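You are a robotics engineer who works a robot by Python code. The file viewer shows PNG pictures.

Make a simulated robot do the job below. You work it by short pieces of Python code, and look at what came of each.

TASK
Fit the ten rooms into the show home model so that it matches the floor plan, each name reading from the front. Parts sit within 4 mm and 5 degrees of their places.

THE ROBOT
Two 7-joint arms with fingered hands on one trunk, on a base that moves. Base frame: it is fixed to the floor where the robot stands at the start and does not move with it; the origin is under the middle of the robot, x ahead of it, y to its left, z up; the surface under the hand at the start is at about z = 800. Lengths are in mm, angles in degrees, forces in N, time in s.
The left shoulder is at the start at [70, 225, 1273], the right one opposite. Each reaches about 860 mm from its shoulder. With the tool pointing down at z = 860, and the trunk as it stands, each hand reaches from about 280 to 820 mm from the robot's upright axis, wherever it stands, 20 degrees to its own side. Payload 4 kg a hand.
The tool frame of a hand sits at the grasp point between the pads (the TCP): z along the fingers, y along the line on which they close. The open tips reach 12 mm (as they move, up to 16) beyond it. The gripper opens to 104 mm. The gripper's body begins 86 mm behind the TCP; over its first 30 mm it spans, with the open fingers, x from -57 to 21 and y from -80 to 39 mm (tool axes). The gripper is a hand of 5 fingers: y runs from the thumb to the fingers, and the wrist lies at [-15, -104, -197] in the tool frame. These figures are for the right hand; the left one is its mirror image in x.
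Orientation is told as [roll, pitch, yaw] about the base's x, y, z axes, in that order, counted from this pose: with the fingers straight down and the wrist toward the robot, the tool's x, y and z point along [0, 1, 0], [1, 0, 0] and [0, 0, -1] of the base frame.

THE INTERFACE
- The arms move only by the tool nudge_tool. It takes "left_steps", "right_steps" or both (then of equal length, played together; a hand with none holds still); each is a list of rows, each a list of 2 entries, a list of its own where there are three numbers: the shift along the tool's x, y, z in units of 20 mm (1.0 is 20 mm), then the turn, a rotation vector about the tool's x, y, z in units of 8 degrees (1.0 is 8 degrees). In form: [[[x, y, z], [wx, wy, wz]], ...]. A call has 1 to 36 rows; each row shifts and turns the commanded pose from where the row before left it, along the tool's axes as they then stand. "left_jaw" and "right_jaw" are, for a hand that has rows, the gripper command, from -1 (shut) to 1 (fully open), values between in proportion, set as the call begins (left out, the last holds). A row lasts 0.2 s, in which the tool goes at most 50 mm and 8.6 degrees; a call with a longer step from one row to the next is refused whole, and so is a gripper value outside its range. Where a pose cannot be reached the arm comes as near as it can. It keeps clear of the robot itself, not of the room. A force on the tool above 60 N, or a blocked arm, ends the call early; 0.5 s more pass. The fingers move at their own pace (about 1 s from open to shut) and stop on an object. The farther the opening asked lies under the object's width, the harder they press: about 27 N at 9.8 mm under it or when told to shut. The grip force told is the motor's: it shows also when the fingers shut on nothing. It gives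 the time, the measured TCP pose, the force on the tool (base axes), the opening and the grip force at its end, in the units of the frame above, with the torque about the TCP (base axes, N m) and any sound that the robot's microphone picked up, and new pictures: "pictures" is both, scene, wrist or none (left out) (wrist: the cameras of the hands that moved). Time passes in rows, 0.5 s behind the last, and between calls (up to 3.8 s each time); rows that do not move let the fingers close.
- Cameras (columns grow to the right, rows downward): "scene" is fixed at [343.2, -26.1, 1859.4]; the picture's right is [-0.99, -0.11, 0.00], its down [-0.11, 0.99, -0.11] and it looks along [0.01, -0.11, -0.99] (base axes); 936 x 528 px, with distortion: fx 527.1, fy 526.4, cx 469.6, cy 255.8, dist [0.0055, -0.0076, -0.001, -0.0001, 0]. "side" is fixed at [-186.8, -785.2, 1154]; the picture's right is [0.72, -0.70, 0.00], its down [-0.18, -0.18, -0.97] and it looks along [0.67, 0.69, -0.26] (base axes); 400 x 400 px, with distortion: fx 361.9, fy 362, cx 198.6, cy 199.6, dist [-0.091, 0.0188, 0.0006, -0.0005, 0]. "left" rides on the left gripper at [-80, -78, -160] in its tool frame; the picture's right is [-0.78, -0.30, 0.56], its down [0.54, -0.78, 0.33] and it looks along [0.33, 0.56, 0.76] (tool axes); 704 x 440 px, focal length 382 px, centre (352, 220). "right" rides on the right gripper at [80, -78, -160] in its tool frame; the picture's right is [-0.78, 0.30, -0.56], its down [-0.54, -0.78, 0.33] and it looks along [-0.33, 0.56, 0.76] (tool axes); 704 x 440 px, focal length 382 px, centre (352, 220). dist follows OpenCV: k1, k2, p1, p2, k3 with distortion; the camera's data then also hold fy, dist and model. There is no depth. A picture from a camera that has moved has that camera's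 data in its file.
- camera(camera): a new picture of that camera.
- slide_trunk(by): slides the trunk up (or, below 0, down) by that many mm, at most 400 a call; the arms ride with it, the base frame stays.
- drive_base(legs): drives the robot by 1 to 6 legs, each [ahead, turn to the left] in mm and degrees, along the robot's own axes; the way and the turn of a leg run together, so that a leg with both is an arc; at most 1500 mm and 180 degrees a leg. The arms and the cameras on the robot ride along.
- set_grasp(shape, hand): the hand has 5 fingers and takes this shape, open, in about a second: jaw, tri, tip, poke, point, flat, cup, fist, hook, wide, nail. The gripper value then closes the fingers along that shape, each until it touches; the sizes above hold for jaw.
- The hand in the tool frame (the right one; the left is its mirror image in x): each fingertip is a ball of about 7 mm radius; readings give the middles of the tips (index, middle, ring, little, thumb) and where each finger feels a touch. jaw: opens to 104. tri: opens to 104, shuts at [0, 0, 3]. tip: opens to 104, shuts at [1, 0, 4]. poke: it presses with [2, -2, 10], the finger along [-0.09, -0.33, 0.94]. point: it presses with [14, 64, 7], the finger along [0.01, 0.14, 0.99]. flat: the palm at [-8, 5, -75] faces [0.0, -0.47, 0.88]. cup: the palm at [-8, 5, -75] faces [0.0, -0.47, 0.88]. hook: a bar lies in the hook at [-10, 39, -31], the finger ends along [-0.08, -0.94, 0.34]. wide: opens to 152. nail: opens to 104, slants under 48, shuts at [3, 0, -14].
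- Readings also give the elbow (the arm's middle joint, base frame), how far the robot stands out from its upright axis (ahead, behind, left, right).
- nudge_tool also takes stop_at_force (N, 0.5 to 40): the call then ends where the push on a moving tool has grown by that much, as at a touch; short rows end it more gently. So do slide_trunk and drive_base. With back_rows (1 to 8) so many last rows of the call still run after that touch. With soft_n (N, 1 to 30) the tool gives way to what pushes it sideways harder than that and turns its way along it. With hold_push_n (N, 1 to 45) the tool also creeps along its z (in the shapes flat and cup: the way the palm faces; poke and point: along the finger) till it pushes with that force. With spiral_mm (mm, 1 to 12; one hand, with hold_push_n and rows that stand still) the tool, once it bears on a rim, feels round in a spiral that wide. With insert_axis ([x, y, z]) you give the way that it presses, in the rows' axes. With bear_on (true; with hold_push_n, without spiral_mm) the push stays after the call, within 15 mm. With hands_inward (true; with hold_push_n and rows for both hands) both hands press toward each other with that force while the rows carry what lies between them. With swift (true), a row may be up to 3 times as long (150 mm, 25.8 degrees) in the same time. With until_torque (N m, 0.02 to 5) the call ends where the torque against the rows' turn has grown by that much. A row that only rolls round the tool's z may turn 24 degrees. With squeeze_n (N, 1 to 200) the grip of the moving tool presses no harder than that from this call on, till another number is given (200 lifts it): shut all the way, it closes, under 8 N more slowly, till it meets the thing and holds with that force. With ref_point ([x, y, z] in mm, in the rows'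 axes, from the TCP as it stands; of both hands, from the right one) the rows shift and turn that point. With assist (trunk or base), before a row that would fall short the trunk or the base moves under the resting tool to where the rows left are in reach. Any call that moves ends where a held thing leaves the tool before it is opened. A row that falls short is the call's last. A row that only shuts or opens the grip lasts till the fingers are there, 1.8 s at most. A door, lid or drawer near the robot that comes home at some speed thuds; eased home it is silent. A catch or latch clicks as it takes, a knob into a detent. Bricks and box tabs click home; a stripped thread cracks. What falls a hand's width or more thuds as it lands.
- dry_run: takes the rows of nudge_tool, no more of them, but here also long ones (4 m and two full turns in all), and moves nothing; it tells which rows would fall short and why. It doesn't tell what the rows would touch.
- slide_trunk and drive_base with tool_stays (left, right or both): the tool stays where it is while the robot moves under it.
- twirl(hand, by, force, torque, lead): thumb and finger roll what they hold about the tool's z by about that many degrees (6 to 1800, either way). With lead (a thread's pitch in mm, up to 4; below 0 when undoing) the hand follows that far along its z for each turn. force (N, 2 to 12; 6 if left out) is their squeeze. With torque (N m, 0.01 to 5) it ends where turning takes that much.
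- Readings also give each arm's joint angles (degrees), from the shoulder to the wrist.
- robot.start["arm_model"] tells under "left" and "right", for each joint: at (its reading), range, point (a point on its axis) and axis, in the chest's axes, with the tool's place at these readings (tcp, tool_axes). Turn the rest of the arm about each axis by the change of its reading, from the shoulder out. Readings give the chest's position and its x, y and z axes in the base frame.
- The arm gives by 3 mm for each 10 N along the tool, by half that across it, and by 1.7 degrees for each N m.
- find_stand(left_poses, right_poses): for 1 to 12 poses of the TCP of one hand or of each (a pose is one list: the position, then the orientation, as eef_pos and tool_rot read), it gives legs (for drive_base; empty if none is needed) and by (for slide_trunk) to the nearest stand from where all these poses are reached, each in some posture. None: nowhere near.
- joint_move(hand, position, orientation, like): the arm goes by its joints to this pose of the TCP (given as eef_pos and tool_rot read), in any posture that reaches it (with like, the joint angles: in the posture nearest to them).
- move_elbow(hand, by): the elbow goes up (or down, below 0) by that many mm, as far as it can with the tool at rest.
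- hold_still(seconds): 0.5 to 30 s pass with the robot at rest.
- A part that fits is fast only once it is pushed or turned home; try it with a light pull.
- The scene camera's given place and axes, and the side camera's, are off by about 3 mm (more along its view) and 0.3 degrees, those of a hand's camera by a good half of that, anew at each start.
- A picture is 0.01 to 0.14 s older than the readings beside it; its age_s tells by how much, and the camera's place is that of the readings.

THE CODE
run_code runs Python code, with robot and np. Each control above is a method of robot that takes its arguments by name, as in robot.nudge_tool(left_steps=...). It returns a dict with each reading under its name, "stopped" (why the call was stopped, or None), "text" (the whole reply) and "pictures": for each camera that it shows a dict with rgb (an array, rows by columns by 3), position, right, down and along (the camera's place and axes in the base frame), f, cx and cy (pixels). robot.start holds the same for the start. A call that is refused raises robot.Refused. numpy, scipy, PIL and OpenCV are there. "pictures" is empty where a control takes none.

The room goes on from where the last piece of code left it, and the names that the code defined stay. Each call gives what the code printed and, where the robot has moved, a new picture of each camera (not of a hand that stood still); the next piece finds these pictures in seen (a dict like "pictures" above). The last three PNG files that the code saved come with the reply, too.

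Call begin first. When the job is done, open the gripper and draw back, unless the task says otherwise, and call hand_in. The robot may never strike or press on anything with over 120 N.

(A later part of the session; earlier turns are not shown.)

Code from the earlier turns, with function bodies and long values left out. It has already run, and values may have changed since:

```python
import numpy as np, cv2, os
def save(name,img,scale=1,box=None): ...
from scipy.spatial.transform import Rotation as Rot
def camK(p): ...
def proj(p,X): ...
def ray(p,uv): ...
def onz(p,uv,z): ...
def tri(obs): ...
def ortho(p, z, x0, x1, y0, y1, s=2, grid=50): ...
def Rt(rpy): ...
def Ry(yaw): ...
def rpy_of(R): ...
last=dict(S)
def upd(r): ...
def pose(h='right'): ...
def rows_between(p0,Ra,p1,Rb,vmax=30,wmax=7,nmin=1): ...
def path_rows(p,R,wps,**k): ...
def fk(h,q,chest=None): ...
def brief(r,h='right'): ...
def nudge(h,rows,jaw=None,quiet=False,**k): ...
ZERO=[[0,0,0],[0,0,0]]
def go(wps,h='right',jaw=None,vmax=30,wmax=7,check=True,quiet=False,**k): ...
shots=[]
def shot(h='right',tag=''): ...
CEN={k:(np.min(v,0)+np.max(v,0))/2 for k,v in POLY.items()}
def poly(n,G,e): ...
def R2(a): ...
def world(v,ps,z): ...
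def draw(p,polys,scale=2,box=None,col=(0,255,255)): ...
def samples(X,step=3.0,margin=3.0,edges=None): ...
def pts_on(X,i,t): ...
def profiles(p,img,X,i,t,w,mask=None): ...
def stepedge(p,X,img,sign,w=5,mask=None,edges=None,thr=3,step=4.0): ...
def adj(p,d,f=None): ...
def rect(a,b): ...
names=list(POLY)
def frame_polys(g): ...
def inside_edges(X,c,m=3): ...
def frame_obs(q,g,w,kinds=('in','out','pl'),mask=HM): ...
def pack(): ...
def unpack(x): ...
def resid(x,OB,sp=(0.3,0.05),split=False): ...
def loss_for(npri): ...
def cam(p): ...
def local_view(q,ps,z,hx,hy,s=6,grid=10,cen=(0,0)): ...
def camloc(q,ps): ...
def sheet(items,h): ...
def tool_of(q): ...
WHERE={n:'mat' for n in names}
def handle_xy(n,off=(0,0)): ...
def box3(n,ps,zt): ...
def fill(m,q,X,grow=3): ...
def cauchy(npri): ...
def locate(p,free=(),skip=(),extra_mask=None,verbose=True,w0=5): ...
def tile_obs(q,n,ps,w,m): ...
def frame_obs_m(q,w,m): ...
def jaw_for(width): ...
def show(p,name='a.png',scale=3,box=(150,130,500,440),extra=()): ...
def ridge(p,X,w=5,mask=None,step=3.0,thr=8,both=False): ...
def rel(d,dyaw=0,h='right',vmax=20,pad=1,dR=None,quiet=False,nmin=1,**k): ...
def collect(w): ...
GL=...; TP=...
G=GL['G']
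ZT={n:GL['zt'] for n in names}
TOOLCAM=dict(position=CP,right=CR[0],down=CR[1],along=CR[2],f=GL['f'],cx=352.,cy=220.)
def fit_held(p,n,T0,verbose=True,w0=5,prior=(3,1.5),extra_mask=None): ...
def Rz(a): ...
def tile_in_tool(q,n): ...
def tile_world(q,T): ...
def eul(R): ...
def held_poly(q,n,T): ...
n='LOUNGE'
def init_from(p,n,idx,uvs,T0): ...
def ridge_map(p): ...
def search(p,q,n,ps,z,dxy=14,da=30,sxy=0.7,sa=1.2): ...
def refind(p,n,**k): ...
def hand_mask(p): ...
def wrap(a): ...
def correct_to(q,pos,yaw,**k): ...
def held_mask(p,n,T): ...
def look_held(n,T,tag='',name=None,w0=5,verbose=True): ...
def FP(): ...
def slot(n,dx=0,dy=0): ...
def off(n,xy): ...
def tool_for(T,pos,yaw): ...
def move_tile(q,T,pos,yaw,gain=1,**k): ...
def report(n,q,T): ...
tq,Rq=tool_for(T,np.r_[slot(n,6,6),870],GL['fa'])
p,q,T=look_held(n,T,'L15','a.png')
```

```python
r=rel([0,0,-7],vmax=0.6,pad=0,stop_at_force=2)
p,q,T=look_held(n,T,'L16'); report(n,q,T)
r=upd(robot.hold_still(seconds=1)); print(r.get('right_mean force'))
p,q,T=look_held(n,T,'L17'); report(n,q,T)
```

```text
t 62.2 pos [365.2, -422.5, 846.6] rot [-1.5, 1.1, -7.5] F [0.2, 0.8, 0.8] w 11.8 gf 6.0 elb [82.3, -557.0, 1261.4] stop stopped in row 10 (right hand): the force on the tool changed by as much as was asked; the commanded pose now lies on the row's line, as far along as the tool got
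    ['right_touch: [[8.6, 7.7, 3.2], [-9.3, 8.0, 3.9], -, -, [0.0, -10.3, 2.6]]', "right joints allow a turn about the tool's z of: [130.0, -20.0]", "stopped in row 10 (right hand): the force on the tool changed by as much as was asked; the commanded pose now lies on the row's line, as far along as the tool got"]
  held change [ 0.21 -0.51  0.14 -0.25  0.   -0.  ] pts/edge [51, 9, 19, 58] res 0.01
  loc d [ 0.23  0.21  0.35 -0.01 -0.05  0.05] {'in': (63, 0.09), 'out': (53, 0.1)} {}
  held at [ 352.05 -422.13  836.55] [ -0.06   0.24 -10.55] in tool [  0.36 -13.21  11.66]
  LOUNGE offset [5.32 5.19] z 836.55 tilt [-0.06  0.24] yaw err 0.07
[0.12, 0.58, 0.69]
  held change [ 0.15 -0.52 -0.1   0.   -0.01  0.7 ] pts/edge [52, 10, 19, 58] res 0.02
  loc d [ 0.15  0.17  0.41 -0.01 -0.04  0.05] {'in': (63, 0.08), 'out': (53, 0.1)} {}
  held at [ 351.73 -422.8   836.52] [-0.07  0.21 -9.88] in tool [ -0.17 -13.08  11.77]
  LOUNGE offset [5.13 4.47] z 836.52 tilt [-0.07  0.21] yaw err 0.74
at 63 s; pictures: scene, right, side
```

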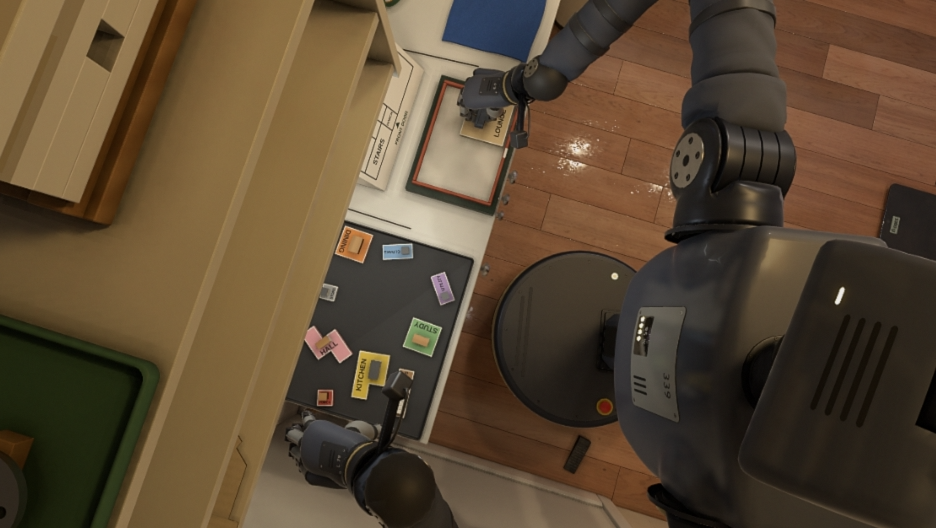

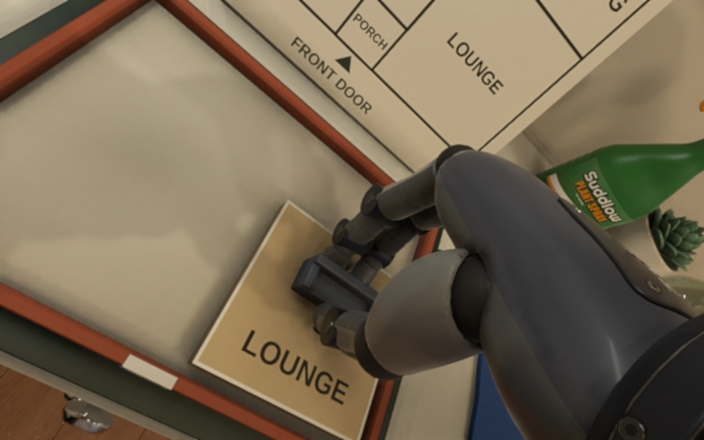

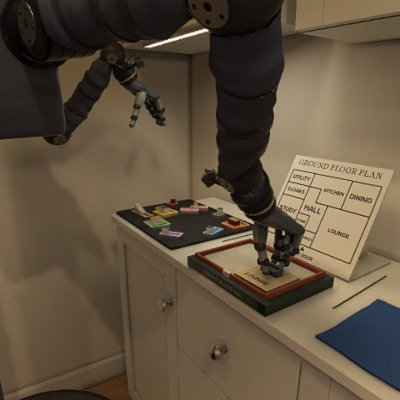

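```python
ZM=836.5
def mv(dx,dy,dz=0): return np.r_[R2(GL['fa'])@np.array([dx,dy]),dz]
r=rel(mv(-5.2,-4.6,0.3),vmax=0.8,pad=2,stop_at_force=2.5)
p,q,T=look_held(n,T,'L18'); report(n,q,T)
r=rel(mv(-1.2,-1.2,0),vmax=0.4,pad=3,stop_at_force=2.5)
p,q,T=look_held(n,T,'L19','a.png'); report(n,q,T)
save('b.png',p['rgb'],5,(160,320,400,440))
```

```text
t 65.6 pos [358.5, -428.3, 847.4] rot [-1.5, 1.1, -7.6] F [0.9, 0.3, -0.5] w 11.3 gf 6.1 elb [83.2, -554.1, 1267.7] stop None
    ['left_mean force: [-0.28, -0.55, 0.34]', 'right_mean force: [0.06, -0.27, 0.54]', 'right_touch: [[9.4, 8.9, 3.8], [-8.9, 8.5, 5.2], -, -, [0.3, -10.0, 3.3]]', "right joints allow a turn about the tool's z of: [130.0, -20.0]"]
  held change [ 0.2   0.52 -0.09  0.1  -0.07 -0.32] pts/edge [52, 9, 19, 58] res 0.02
  loc d [ 0.34 -0.26  0.06 -0.03 -0.04  0.  ] {'in': (59, 0.11), 'out': (49, 0.18)} {}
  held at [ 345.93 -426.33  836.52] [  0.     0.09 -10.18] in tool [  0.34 -12.85  11.84]
  LOUNGE offset [ 0.08 -0.07] z 836.52 tilt [0.   0.09] yaw err 0.44
t 67.4 pos [357.0, -428.3, 846.5] rot [-1.5, 1.1, -7.5] F [1.6, 1.6, -0.3] w 11.8 gf 5.8 elb [81.5, -553.8, 1268.8] stop None
    ['left_mean force: [-0.27, 0.09, -0.08]', 'right_mean force: [1.51, 1.51, 0.36]', 'right_touch: [[9.6, 9.2, 3.5], [-8.8, 8.0, 4.7], -, -, [1.8, -8.6, 2.9]]', "right joints allow a turn about the tool's z of: [130.0, -20.0]"]
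  held change [ 0.18  0.56  0.07  0.01  0.03 -0.58] pts/edge [53, 9, 18, 58] res 0.02
  loc d [-0.43  0.44 -0.17  0.04  0.04 -0.  ] {'in': (58, 0.17), 'out': (49, 0.16)} {}
  held at [ 345.49 -426.62  836.45] [-1.000e-02  1.900e-01 -1.066e+01] in tool [  0.9  -12.65  11.76]
  LOUNGE offset [-0.3  -0.44] z 836.45 tilt [-0.01  0.19] yaw err -0.04
at 67 s; pictures: scene, right, side, a.png, b.png
```

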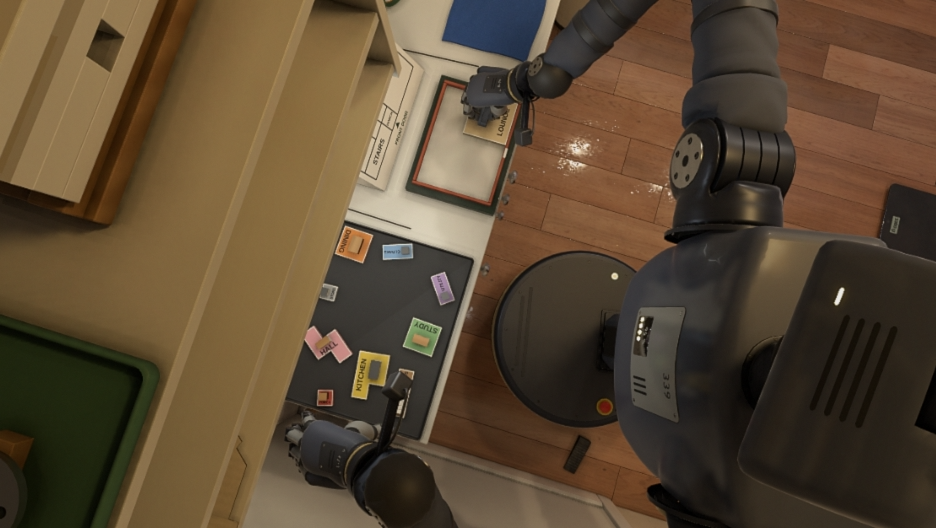

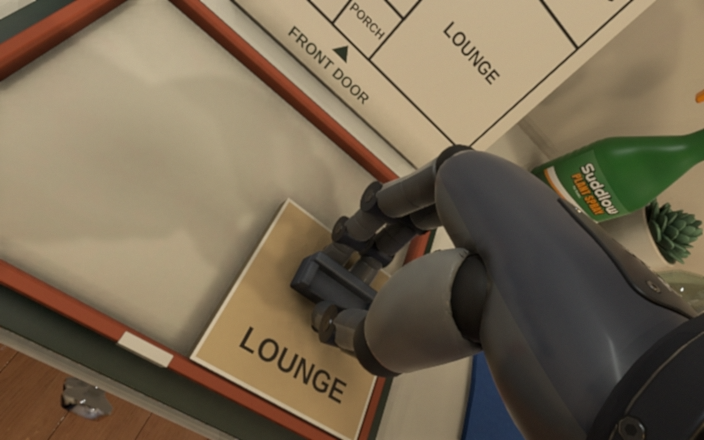

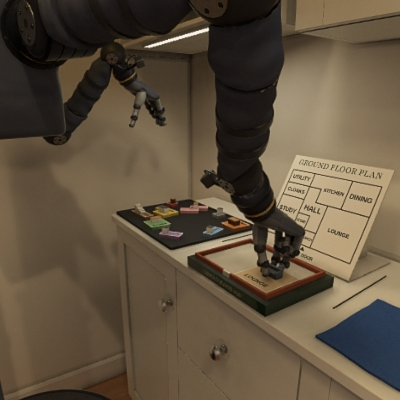

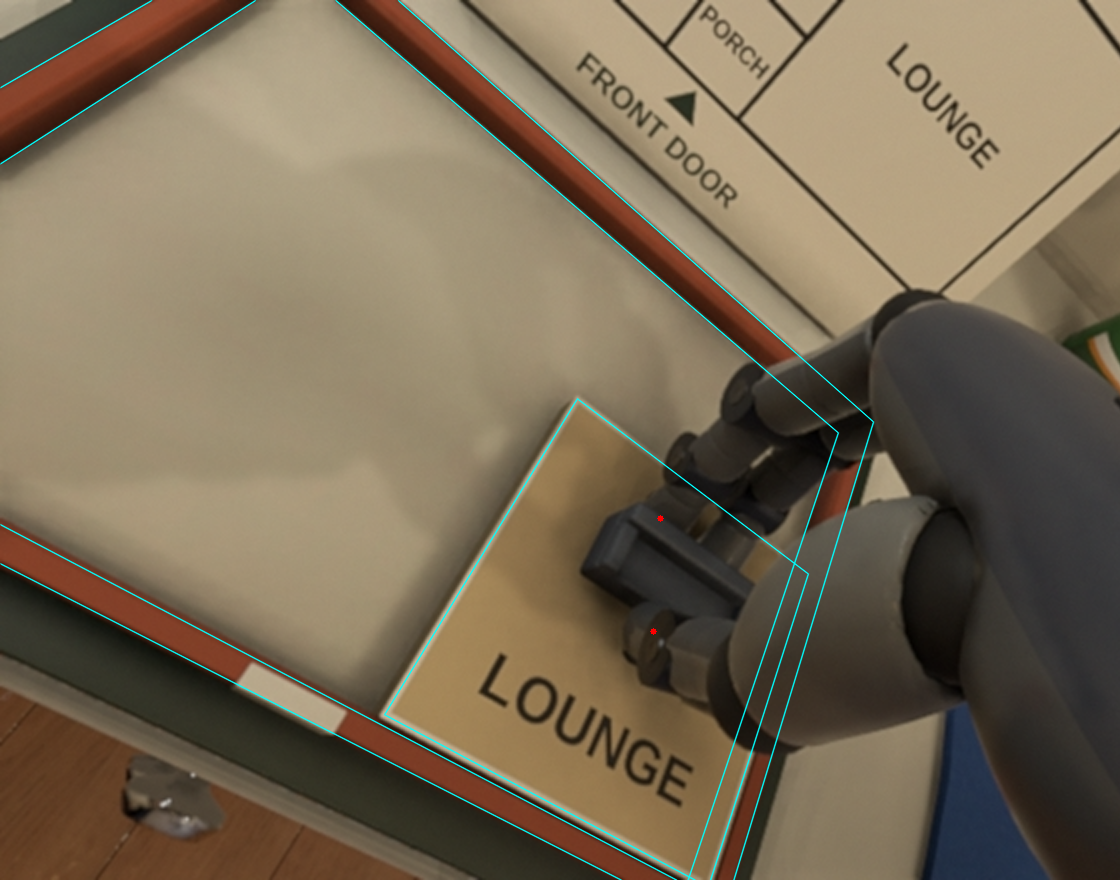

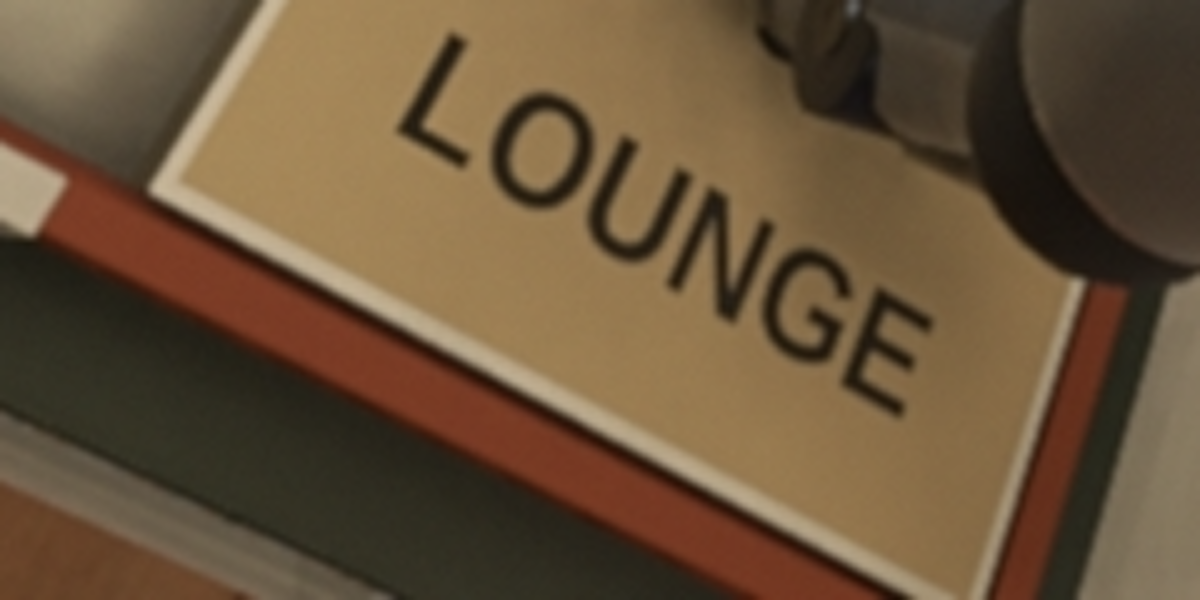

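```python
rel(mv(0.4,0.4,0),pad=1,quiet=True)
r=nudge('right',[ZERO]*3,jaw=jaw_for(28))
t_,R_=tile_world(q,T); TP[n]=[t_[0],t_[1],GL['fa']]; ZT[n]=ZM; WHERE[n]='model'
rel([0,0,25],vmax=6,quiet=True); rel(mv(15,10,35),vmax=15,quiet=True)
# rim edges hidden by seated rooms must not be used
def frame_obs_m(q,w,m):
    m2=m.copy()
    for k in names:
        if WHERE[k]=='model':
            v=poly(k,G,0)
            cv2.fillPoly(m2,[proj(q,world(v,TP[k],ZT[k])).astype(np.int32)],1)
            for i in range(len(v)): fill(m2,q,np.vstack([world(v[[i,(i+1)%len(v)]],TP[k],z) for z in (ZT[k],ZT[k]-10)]),7)
    return frame_obs(q,GL,w,('in',),m2)+frame_obs(q,GL,w,('out',),m)
def status(ns=None):
    for k in (ns or names):
        if WHERE[k]=='model': print('  ',k,'offset',off(k,TP[k]).round(2),'yaw err',round(wrap(TP[k][2]-GL['fa']),2))
p=shot(tag='L20'); q=refind(p,n,dxy=3,da=4); status(); show(p,'a.png',2,(0,0,560,440),extra=list(frame_polys(GL).values())[:2])
```

```text
t 69.5 pos [357.4, -428.2, 846.7] rot [-1.5, 1.1, -7.5] F [-0.9, -1.4, 1.0] w 26.6 gf 0.0 elb [81.5, -553.8, 1268.8] stop None
    ['left_mean force: [-0.09, 0.21, 0.13]', 'right_mean force: [0.19, 0.15, 0.4]', "right joints allow a turn about the tool's z of: [130.0, -20.0]"]
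  loc d [-0.5   0.88 -0.04  0.07  0.03  0.03] {'LOUNGE': (125, 0.04), 'in': (74, 0.05), 'out': (78, 0.06)} {'LOUNGE': ([345.09, -426.5, -10.69], [-0.2, 0.33, 0.32])}
  found LOUNGE [ 345.09 -426.5   -10.69] score 18.7 moved [-0.4   0.13 -0.08]
   LOUNGE offset [-0.71 -0.39] yaw err -0.08
at 72 s; pictures: scene, right, side, a.png
```

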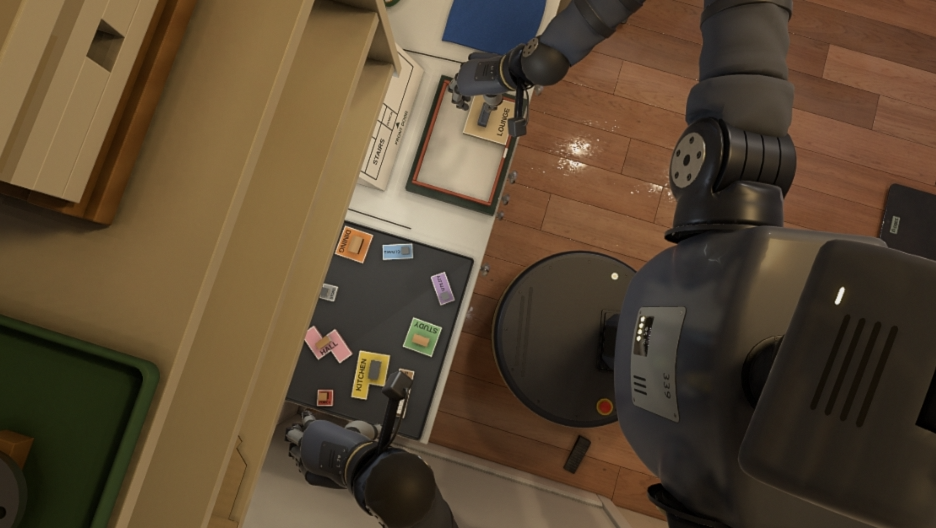

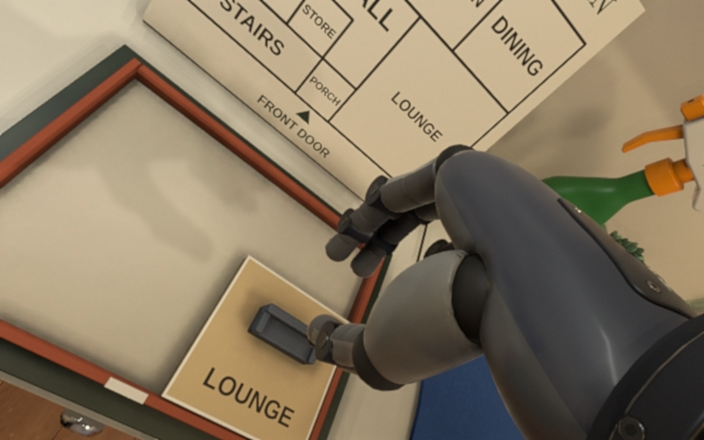

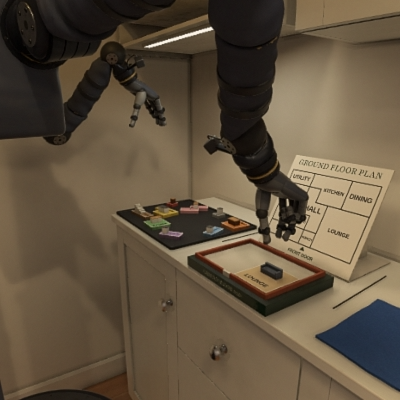

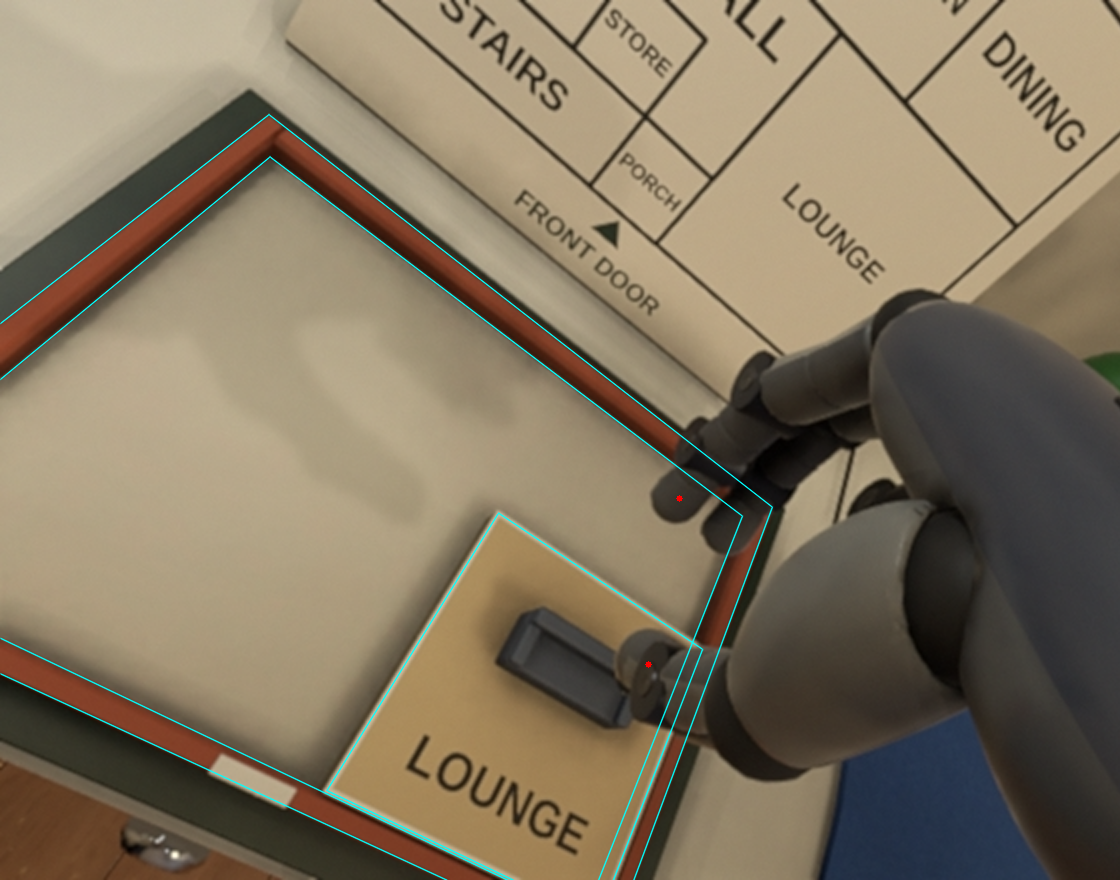

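```python
def approach(n,gy,width,via=(),goff=(0,0),z=862,name=None):
    h=handle_xy(n,goff); go(list(via)+[([h[0],h[1],890],gy),([h[0],h[1],z],gy)],jaw=jaw_for(width),vmax=25,quiet=True)
    p=shot(tag=n+'_ap'); q=refind(p,n,dxy=3,da=4)
    if name: show(p,name,2,(0,0,560,440))
    brief(last); return q
def descend(n,q,gy,goff=(0,0),dz=12.0):
    h=handle_xy(n,goff); z=ZT[n]+dz
    correct_to(q,np.r_[h,z+19],gy,vmax=8,pad=2,quiet=True)
    p=shot(tag=n+'_d1'); q,_=locate(p,verbose=False); e=tool_of(q)[0]-np.r_[h,z+19]; print('  err above',e.round(2))
    r=correct_to(q,np.r_[h,z],gy,vmax=4,pad=2,stop_at_force=3,quiet=True)
    p=shot(tag=n+'_d2'); q,_=locate(p,verbose=False); e=tool_of(q)[0]-np.r_[h,z]; print('  err down',e.round(2),rpy_of(tool_of(q)[1]).round(2))
    if r['stopped']: raise RuntimeError('touched early')
    if np.abs(e).max()>0.9:
        rel(-e*0.8,pad=2,quiet=True); p=shot(tag=n+'_d3'); q,_=locate(p,verbose=False); print('  err down',(tool_of(q)[0]-np.r_[h,z]).round(2))
    return q
def close_on(n,sq,name=None):
    r=nudge('right',[ZERO]*3,jaw=-1,squeeze_n=sq)
    p=shot(tag=n+'_c'); print('  tips',p['tips']); q=refind(p,n,dxy=5,da=12); T=tile_in_tool(q,n)
    if name: show(p,name)
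    return q,T
def lift(n,T,name=None,up=45):
    rel([0,0,10],vmax=2.5,quiet=True); WHERE[n]='held'
    p,q,T=look_held(n,T,n+'_l1',verbose=False)
    r=rel([0,0,up],vmax=10)
    return look_held(n,T,n+'_l2',name)
n='DINING'; gy=wrap(TP[n][2]-180)
q=approach(n,gy,37,via=[([400,-330,905],-10),([480,-170,900],-10)],name='a.png')
gy=wrap(TP[n][2]-180); q=descend(n,q,gy,dz=12.5)
q,T=close_on(n,6,'b.png')
```

```text
loc d [-0.05  0.23 -0.96  0.03  0.05 -0.03] {'CLOAKS': (27, 0.08), 'STORE': (44, 0.06), 'DINING': (90, 0.03)} {'DINING': ([589.53, -144.07, 167.44], [0.17, 0.22, 0.35])}
  found DINING [ 589.53 -144.07  167.44] score 23.1 moved [-0.03  0.02 -0.05]
t 76.3 pos [584.8, -142.8, 859.9] rot [0.1, 0.0, -12.7] F [0.2, 0.0, -0.6] w 35.0 gf 0.0 elb [268.1, -359.7, 1045.7] stop None
    ["right joints allow a turn about the tool's z of: [120.0, -150.0]"]
  err above [-1.34  0.24  0.62]
  err down [ 0.54 -0.38 -0.55] [  0.13  -0.04 -12.72]
t 80.4 pos [582.3, -143.0, 827.1] rot [0.1, -0.1, -12.7] F [0.6, 0.8, -0.5] w 15.5 gf 6.0 elb [262.5, -356.2, 1042.4] stop None
    ['left_mean force: [0.04, -0.15, 0.11]', 'right_mean force: [0.05, 0.0, 0.31]', 'right_touch: [[9.2, 9.0, 3.6], [-8.7, 8.6, 4.0], -, -, [-0.5, -11.4, 2.7]]', "right joints allow a turn about the tool's z of: [110.0, -140.0]"]
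  tips [[9.5, 15.3, 4.1], [-9.5, 13.9, 4.2], [-24.5, -7.1, -60.4], [-36.0, -8.0, -66.2], [-0.1, -17.3, 2.6]]
  loc d [ 0.2   0.03  0.13  0.01 -0.02 -0.04] {'CLOAKS': (25, 0.06), 'STORE': (44, 0.03), 'DINING': (49, 0.02)} {'DINING': ([588.29, -143.78, 166.35], [0.26, 0.39, 0.11])}
  found DINING [ 588.29 -143.78  166.35] score 12.7 moved [-1.24  0.29 -1.09]
at 80 s; pictures: scene, right, side, a.png, b.png
```

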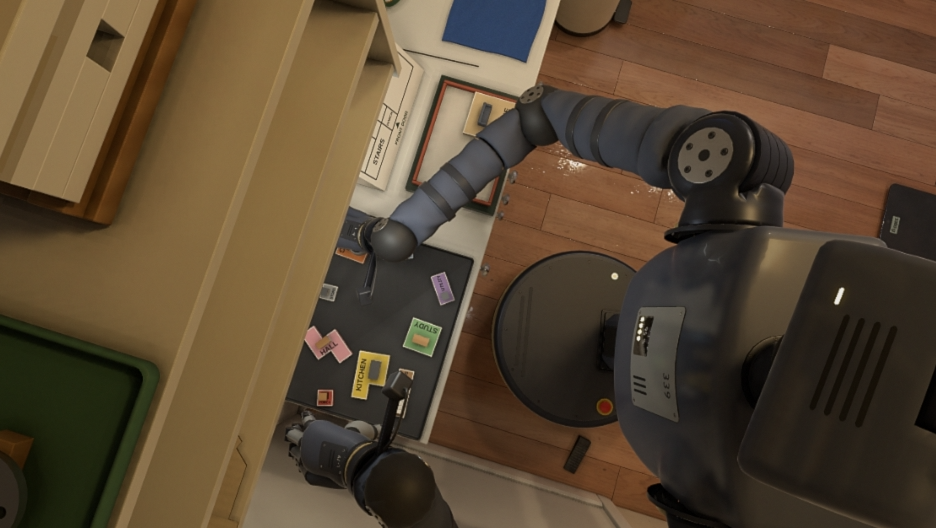

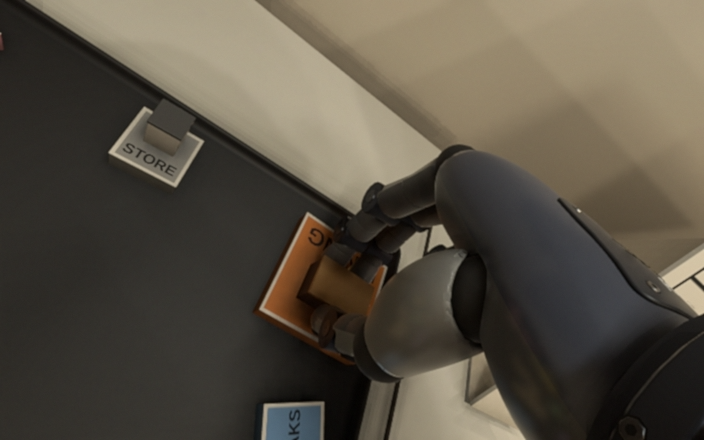

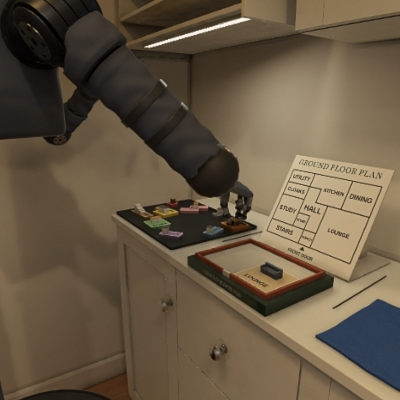

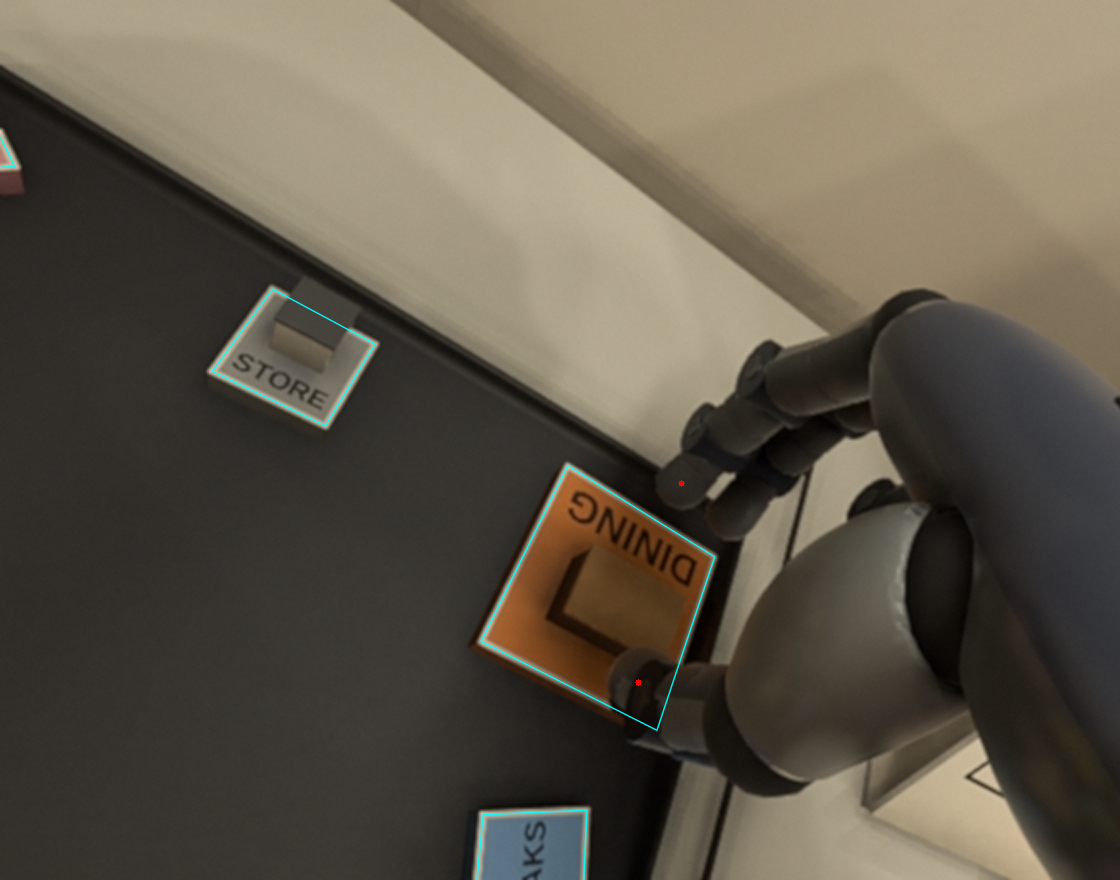

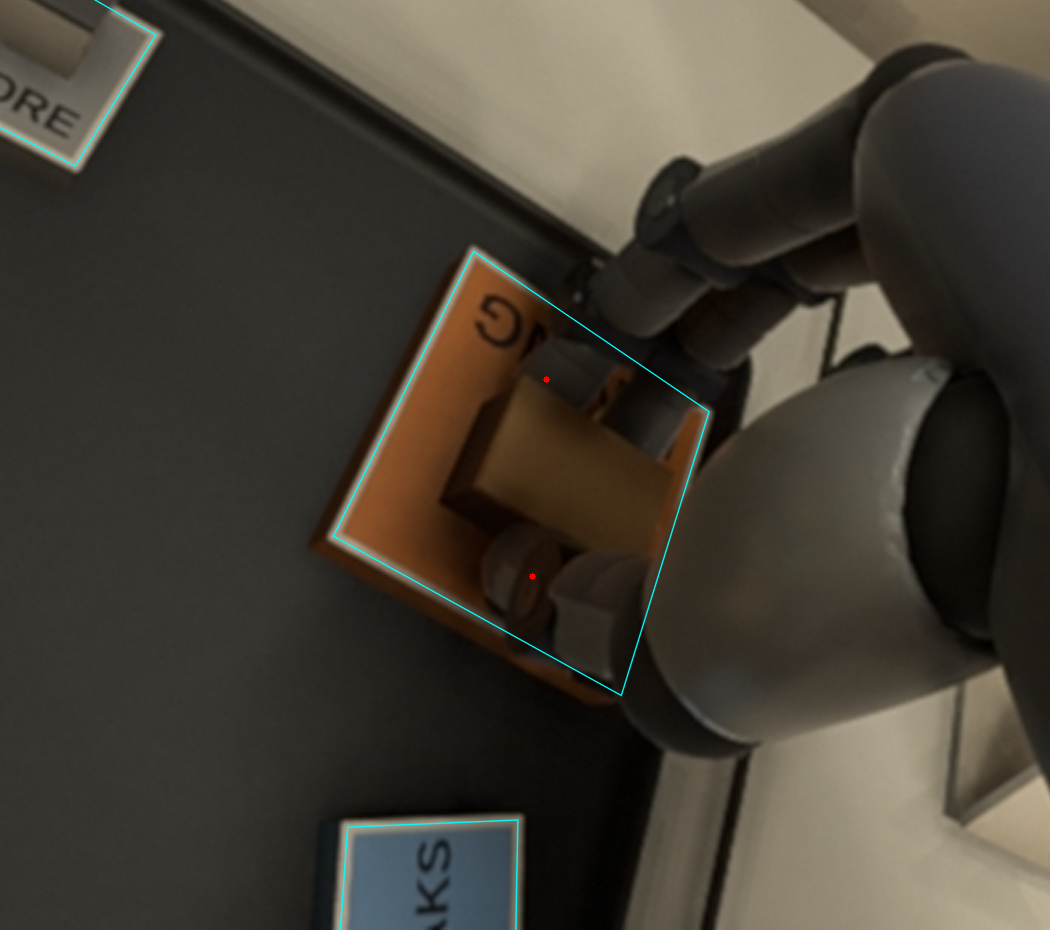

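```python
def put_down(n,T,pos,yaw,width,via=(),name=None):
    tq,Rq=tool_for(T,[pos[0],pos[1],868],yaw)
    go(list(via)+[(tq,Rq)],vmax=20,wmax=6,quiet=True)
    p,q,T=look_held(n,T,n+'_pd1',verbose=False)
    move_tile(q,T,[pos[0],pos[1],GL['zt']+5],yaw,vmax=8,pad=2,quiet=True)
    p,q,T=look_held(n,T,n+'_pd2',verbose=False); z=tile_world(q,T)[0][2]
    r=rel([0,0,GL['zt']-z-0.8],vmax=0.8,pad=1,stop_at_force=2,quiet=True)
    p,q,T=look_held(n,T,n+'_pd3',verbose=False); t_,R_=tile_world(q,T)
    if t_[2]>GL['zt']+1.5: raise RuntimeError('not down')
    nudge('right',[ZERO]*3,jaw=jaw_for(width),quiet=True)
    TP[n]=[t_[0],t_[1],eul(R_)[2]]; WHERE[n]='mat'
    rel([0,0,22],vmax=6,quiet=True); rel([0,0,25],vmax=13,quiet=True)
    p=shot(tag=n+'_pd4'); q=refind(p,n,dxy=4,da=6)
    if name: show(p,name,2,(0,0,560,440))
p,q,T=lift(n,T)
put_down(n,T,(515,-45),-40,37,via=[([530,-70,885],40)],name='a.png')
```

```text
held at [ 588.78 -143.47  828.13] [ -1.15  -0.36 166.16] in tool [ 0.77  4.72 11.45]
t 83.1 pos [584.6, -143.1, 884.5] rot [0.1, -0.1, -12.7] F [0.2, 0.1, -0.3] w 15.4 gf 6.1 elb [271.7, -364.4, 1057.1] stop None
    ['right_touch: [[9.3, 9.2, 3.5], [-7.6, 8.4, 3.7], -, -, [0.6, -11.2, 3.3]]', "right joints allow a turn about the tool's z of: [80.0, -160.0]"]
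  held change [ 0.06 -0.03  0.03 -0.24 -0.19 -0.07] pts/edge [3, 38, 16] res 0.01
  loc d [-0.37  0.17 -0.44 -0.01  0.06  0.06] {'CLOAKS': (29, 0.05), 'STORE': (44, 0.05), 'HALL': (7, 0.22)} {}
  held at [ 589.21 -142.27  872.84] [ -1.54  -0.71 166.14] in tool [ 0.8   4.65 11.43]
  held at [512.91 -44.7  867.34] [ -0.59  -0.33 -39.35] in tool [ 0.81  4.67 11.6 ]
  held at [514.69 -43.06 820.31] [ -0.15   0.17 -40.24] in tool [ 0.89  4.57 11.54]
  held at [515.01 -43.67 815.84] [ -0.1   -0.11 -40.17] in tool [ 0.64  5.5  12.  ]
  loc d [-0.32 -0.01 -0.44  0.03  0.04 -0.02] {'UTILITY': (69, 0.03), 'CLOAKS': (75, 0.03), 'STUDY': (61, 0.06), 'HALL': (18, 0.07), 'DINING': (99, 0.02)} {'DINING': ([514.77, -43.63, -40.21], [0.26, -0.16, -0.03])}
  found DINING [514.77 -43.63 -40.21] score 25.9 moved [-0.24  0.04 -0.03]
at 96 s; pictures: scene, right, side, a.png
```

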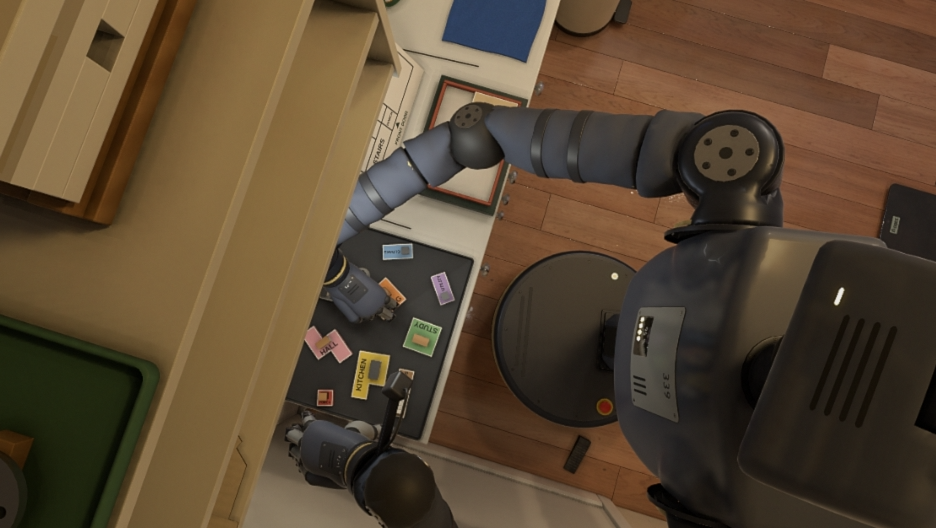

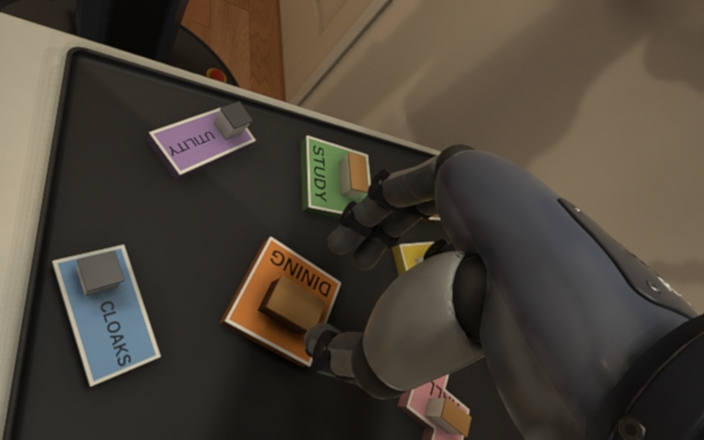

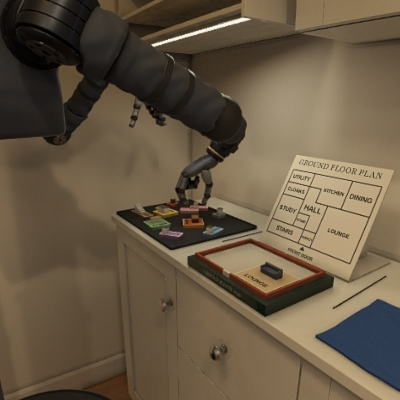

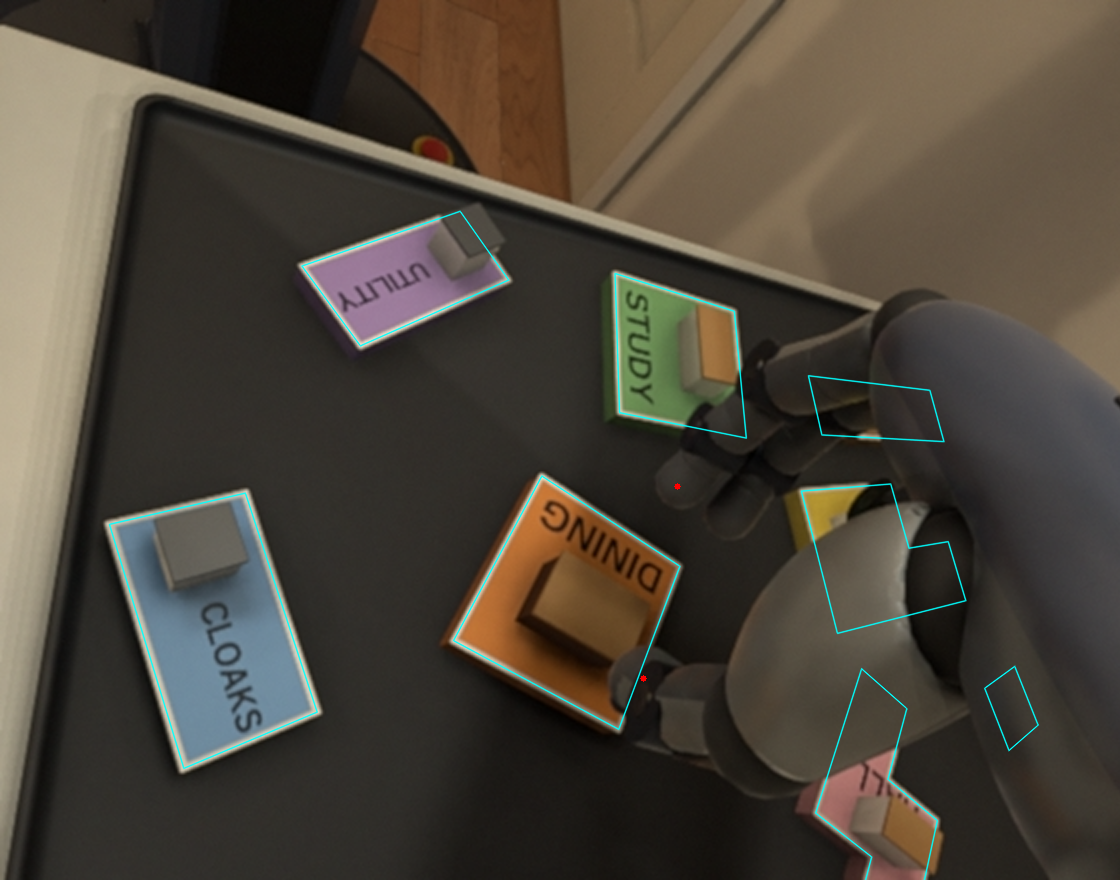

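```python
def servo(n,T,dx,dy,z,tol=0.25,it=6,name=None,q=None):
    for k in range(it):
        if q is None or k>0:
            p=shot(tag=n+'_s'); T=fit_held(p,n,T,verbose=False); q,_=locate(p,extra_mask=held_mask(p,n,T),verbose=False); report(n,q,T)
        t_,R_=tile_world(q,T); e=off(n,t_)-[dx,dy]; ea=eul(R_); ey=wrap(ea[2]-GL['fa'])
        if np.abs(e).max()<tol and abs(t_[2]-z)<0.8 and abs(ey)<0.35 and np.abs(ea[:2]).max()<0.7: break
        if k==it-1: print('  not converged'); break
        big=np.abs(e).max()>1.5 or abs(t_[2]-z)>2
        tp_,Rw=tool_of(q); rv=Rot.from_matrix(Rz(GL['fa'])@R_.T).as_rotvec()
        if not big:
            if np.abs(ea[:2]).max()<0.5: rv[:2]=0
            if abs(ey)<0.25: rv[2]=0
        g=1 if big else 0.75
        dR=Rot.from_rotvec(rv*g).as_matrix(); d=(np.r_[slot(n,dx,dy),z]-t_)*g
        r=rel(t_+d+dR@(tp_-t_)-tp_,dR=dR,vmax=5,pad=3,quiet=True)
        if r['stopped']: raise RuntimeError(r['stopped'])
    p=shots[-1]
    if name: show(p,name,3,(100,100,480,440),extra=[held_poly(q,n,T)]+list(frame_polys(GL).values())[:2])
    return q,T
def carry(n,T,dx,dy,via):
    tq,Rq=tool_for(T,np.r_[slot(n,dx,dy),880],GL['fa'])
    go(list(via)+[(tq+[0,0,10],Rq),(tq,Rq)],vmax=20,wmax=6,quiet=True)
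    p,q,T=look_held(n,T,n+'_h'); report(n,q,T); return q,T
gy=TP[n][2]
q=approach(n,gy,37,via=[([515,-45,890],50)])
gy=TP[n][2]; q=descend(n,q,gy,dz=12.5)
q,T=close_on(n,6)
p,q,T=lift(n,T,up=55)
q,T=carry(n,T,-0.3,5,[([450,-250,902],-20)])
q,T=servo(n,T,-0.3,5,849,q=q,name='a.png')
```

```text
loc d [-0.44  0.61  0.49  0.03  0.    0.07] {'STORE': (37, 0.06), 'HALL': (102, 0.09), 'KITCHEN': (36, 0.06), 'DINING': (98, 0.03)} {'DINING': ([514.98, -43.66, -40.18], [-0.29, 0.17, 0.43])}
  found DINING [514.98 -43.66 -40.18] score 25.1 moved [ 0.21 -0.03  0.03]
t 102.0 pos [520.7, -48.2, 860.7] rot [0.3, 0.0, -40.3] F [-0.1, 0.1, -0.1] w 36.3 gf 0.0 elb [269.8, -255.5, 1017.4] stop None
    ["right joints allow a turn about the tool's z of: [20.0, -250.0]"]
  err above [ 0.32 -0.09 -0.25]
  err down [-0.51  0.28  2.02] [  0.05   0.15 -40.2 ]
  err down [-0.26 -0.68 -0.46]
t 107.1 pos [520.7, -47.8, 827.2] rot [0.1, 0.2, -40.2] F [-0.5, 0.1, -0.4] w 15.0 gf 6.2 elb [264.5, -253.7, 1009.1] stop None
    ['left_mean force: [0.25, -0.03, -0.07]', 'right_mean force: [0.04, -0.05, 0.34]', 'right_touch: [[9.3, 7.9, 4.0], [-7.7, 7.7, 3.5], -, -, [0.4, -12.3, 1.8]]', "right joints allow a turn about the tool's z of: [40.0, -250.0]"]
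  tips [[8.7, 14.5, 3.8], [-9.0, 11.5, 3.8], [-25.9, -7.0, -60.6], [-36.1, -8.1, -66.1], [0.7, -18.0, 2.5]]
  loc d [-0.01  0.55 -0.17  0.    0.    0.04] {'STORE': (38, 0.05), 'HALL': (85, 0.06), 'KITCHEN': (33, 0.08), 'DINING': (68, 0.1), 'out': (5, 0.31)} {'DINING': ([514.32, -42.52, -42.96], [0.14, -0.16, -0.38])}
  found DINING [514.32 -42.52 -42.96] score 17.3 moved [-0.66  1.14 -2.78]
  held at [513.32 -42.21 826.27] [  0.76   0.79 -41.43] in tool [ 0.43 -8.63 12.4 ]
t 110.1 pos [518.5, -47.9, 892.8] rot [0.1, 0.2, -40.2] F [0.3, -0.6, -0.1] w 12.8 gf 5.9 elb [281.3, -256.2, 1023.9] stop None
    ['right_touch: [[7.6, 8.5, 4.0], [-7.8, 7.8, 3.1], -, -, [-0.9, -12.1, 2.9]]', "right joints allow a turn about the tool's z of: [10.0, -260.0]"]
  held change [ 0.11 -0.09 -0.25  0.   -0.11  0.09] pts/edge [38, 4, 4, 38] res 0.02
  loc d [ 0.39  0.46  0.31 -0.04 -0.01  0.06] {'UTILITY': (6, 0.19), 'STORE': (37, 0.05), 'HALL': (109, 0.05), 'KITCHEN': (38, 0.08)} {}
  held at [513.58 -42.86 880.31] [  0.72   0.67 -41.4 ] in tool [ 0.34 -8.52 12.66]
  held change [ 0.23  0.2  -0.87  1.92  1.68 -0.38] pts/edge [38, 2, 0, 38] res 0.02
  loc d [-0.53  0.4  -0.24  0.06  0.04  0.01] {'LOUNGE': (78, 0.07), 'in': (41, 0.09), 'out': (47, 0.06)} {}
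  held at [ 419.9  -450.84  879.44] [  1.95   1.77 -10.93] in tool [ 0.55 -8.29 13.53]
  DINING offset [2.2  4.49] z 879.44 tilt [1.95 1.77] yaw err -0.31
  DINING offset [-1.18  4.48] z 850.7 tilt [-1.06 -0.03] yaw err -0.07
  DINING offset [-0.68  5.11] z 849.02 tilt [-0.17  0.04] yaw err -0.03
  DINING offset [-0.66  5.1 ] z 849.0 tilt [-0.18  0.05] yaw err -0.03
  DINING offset [-0.49  4.95] z 849.69 tilt [-0.21 -0.06] yaw err -0.03
at 120 s; pictures: scene, right, side, a.png
```

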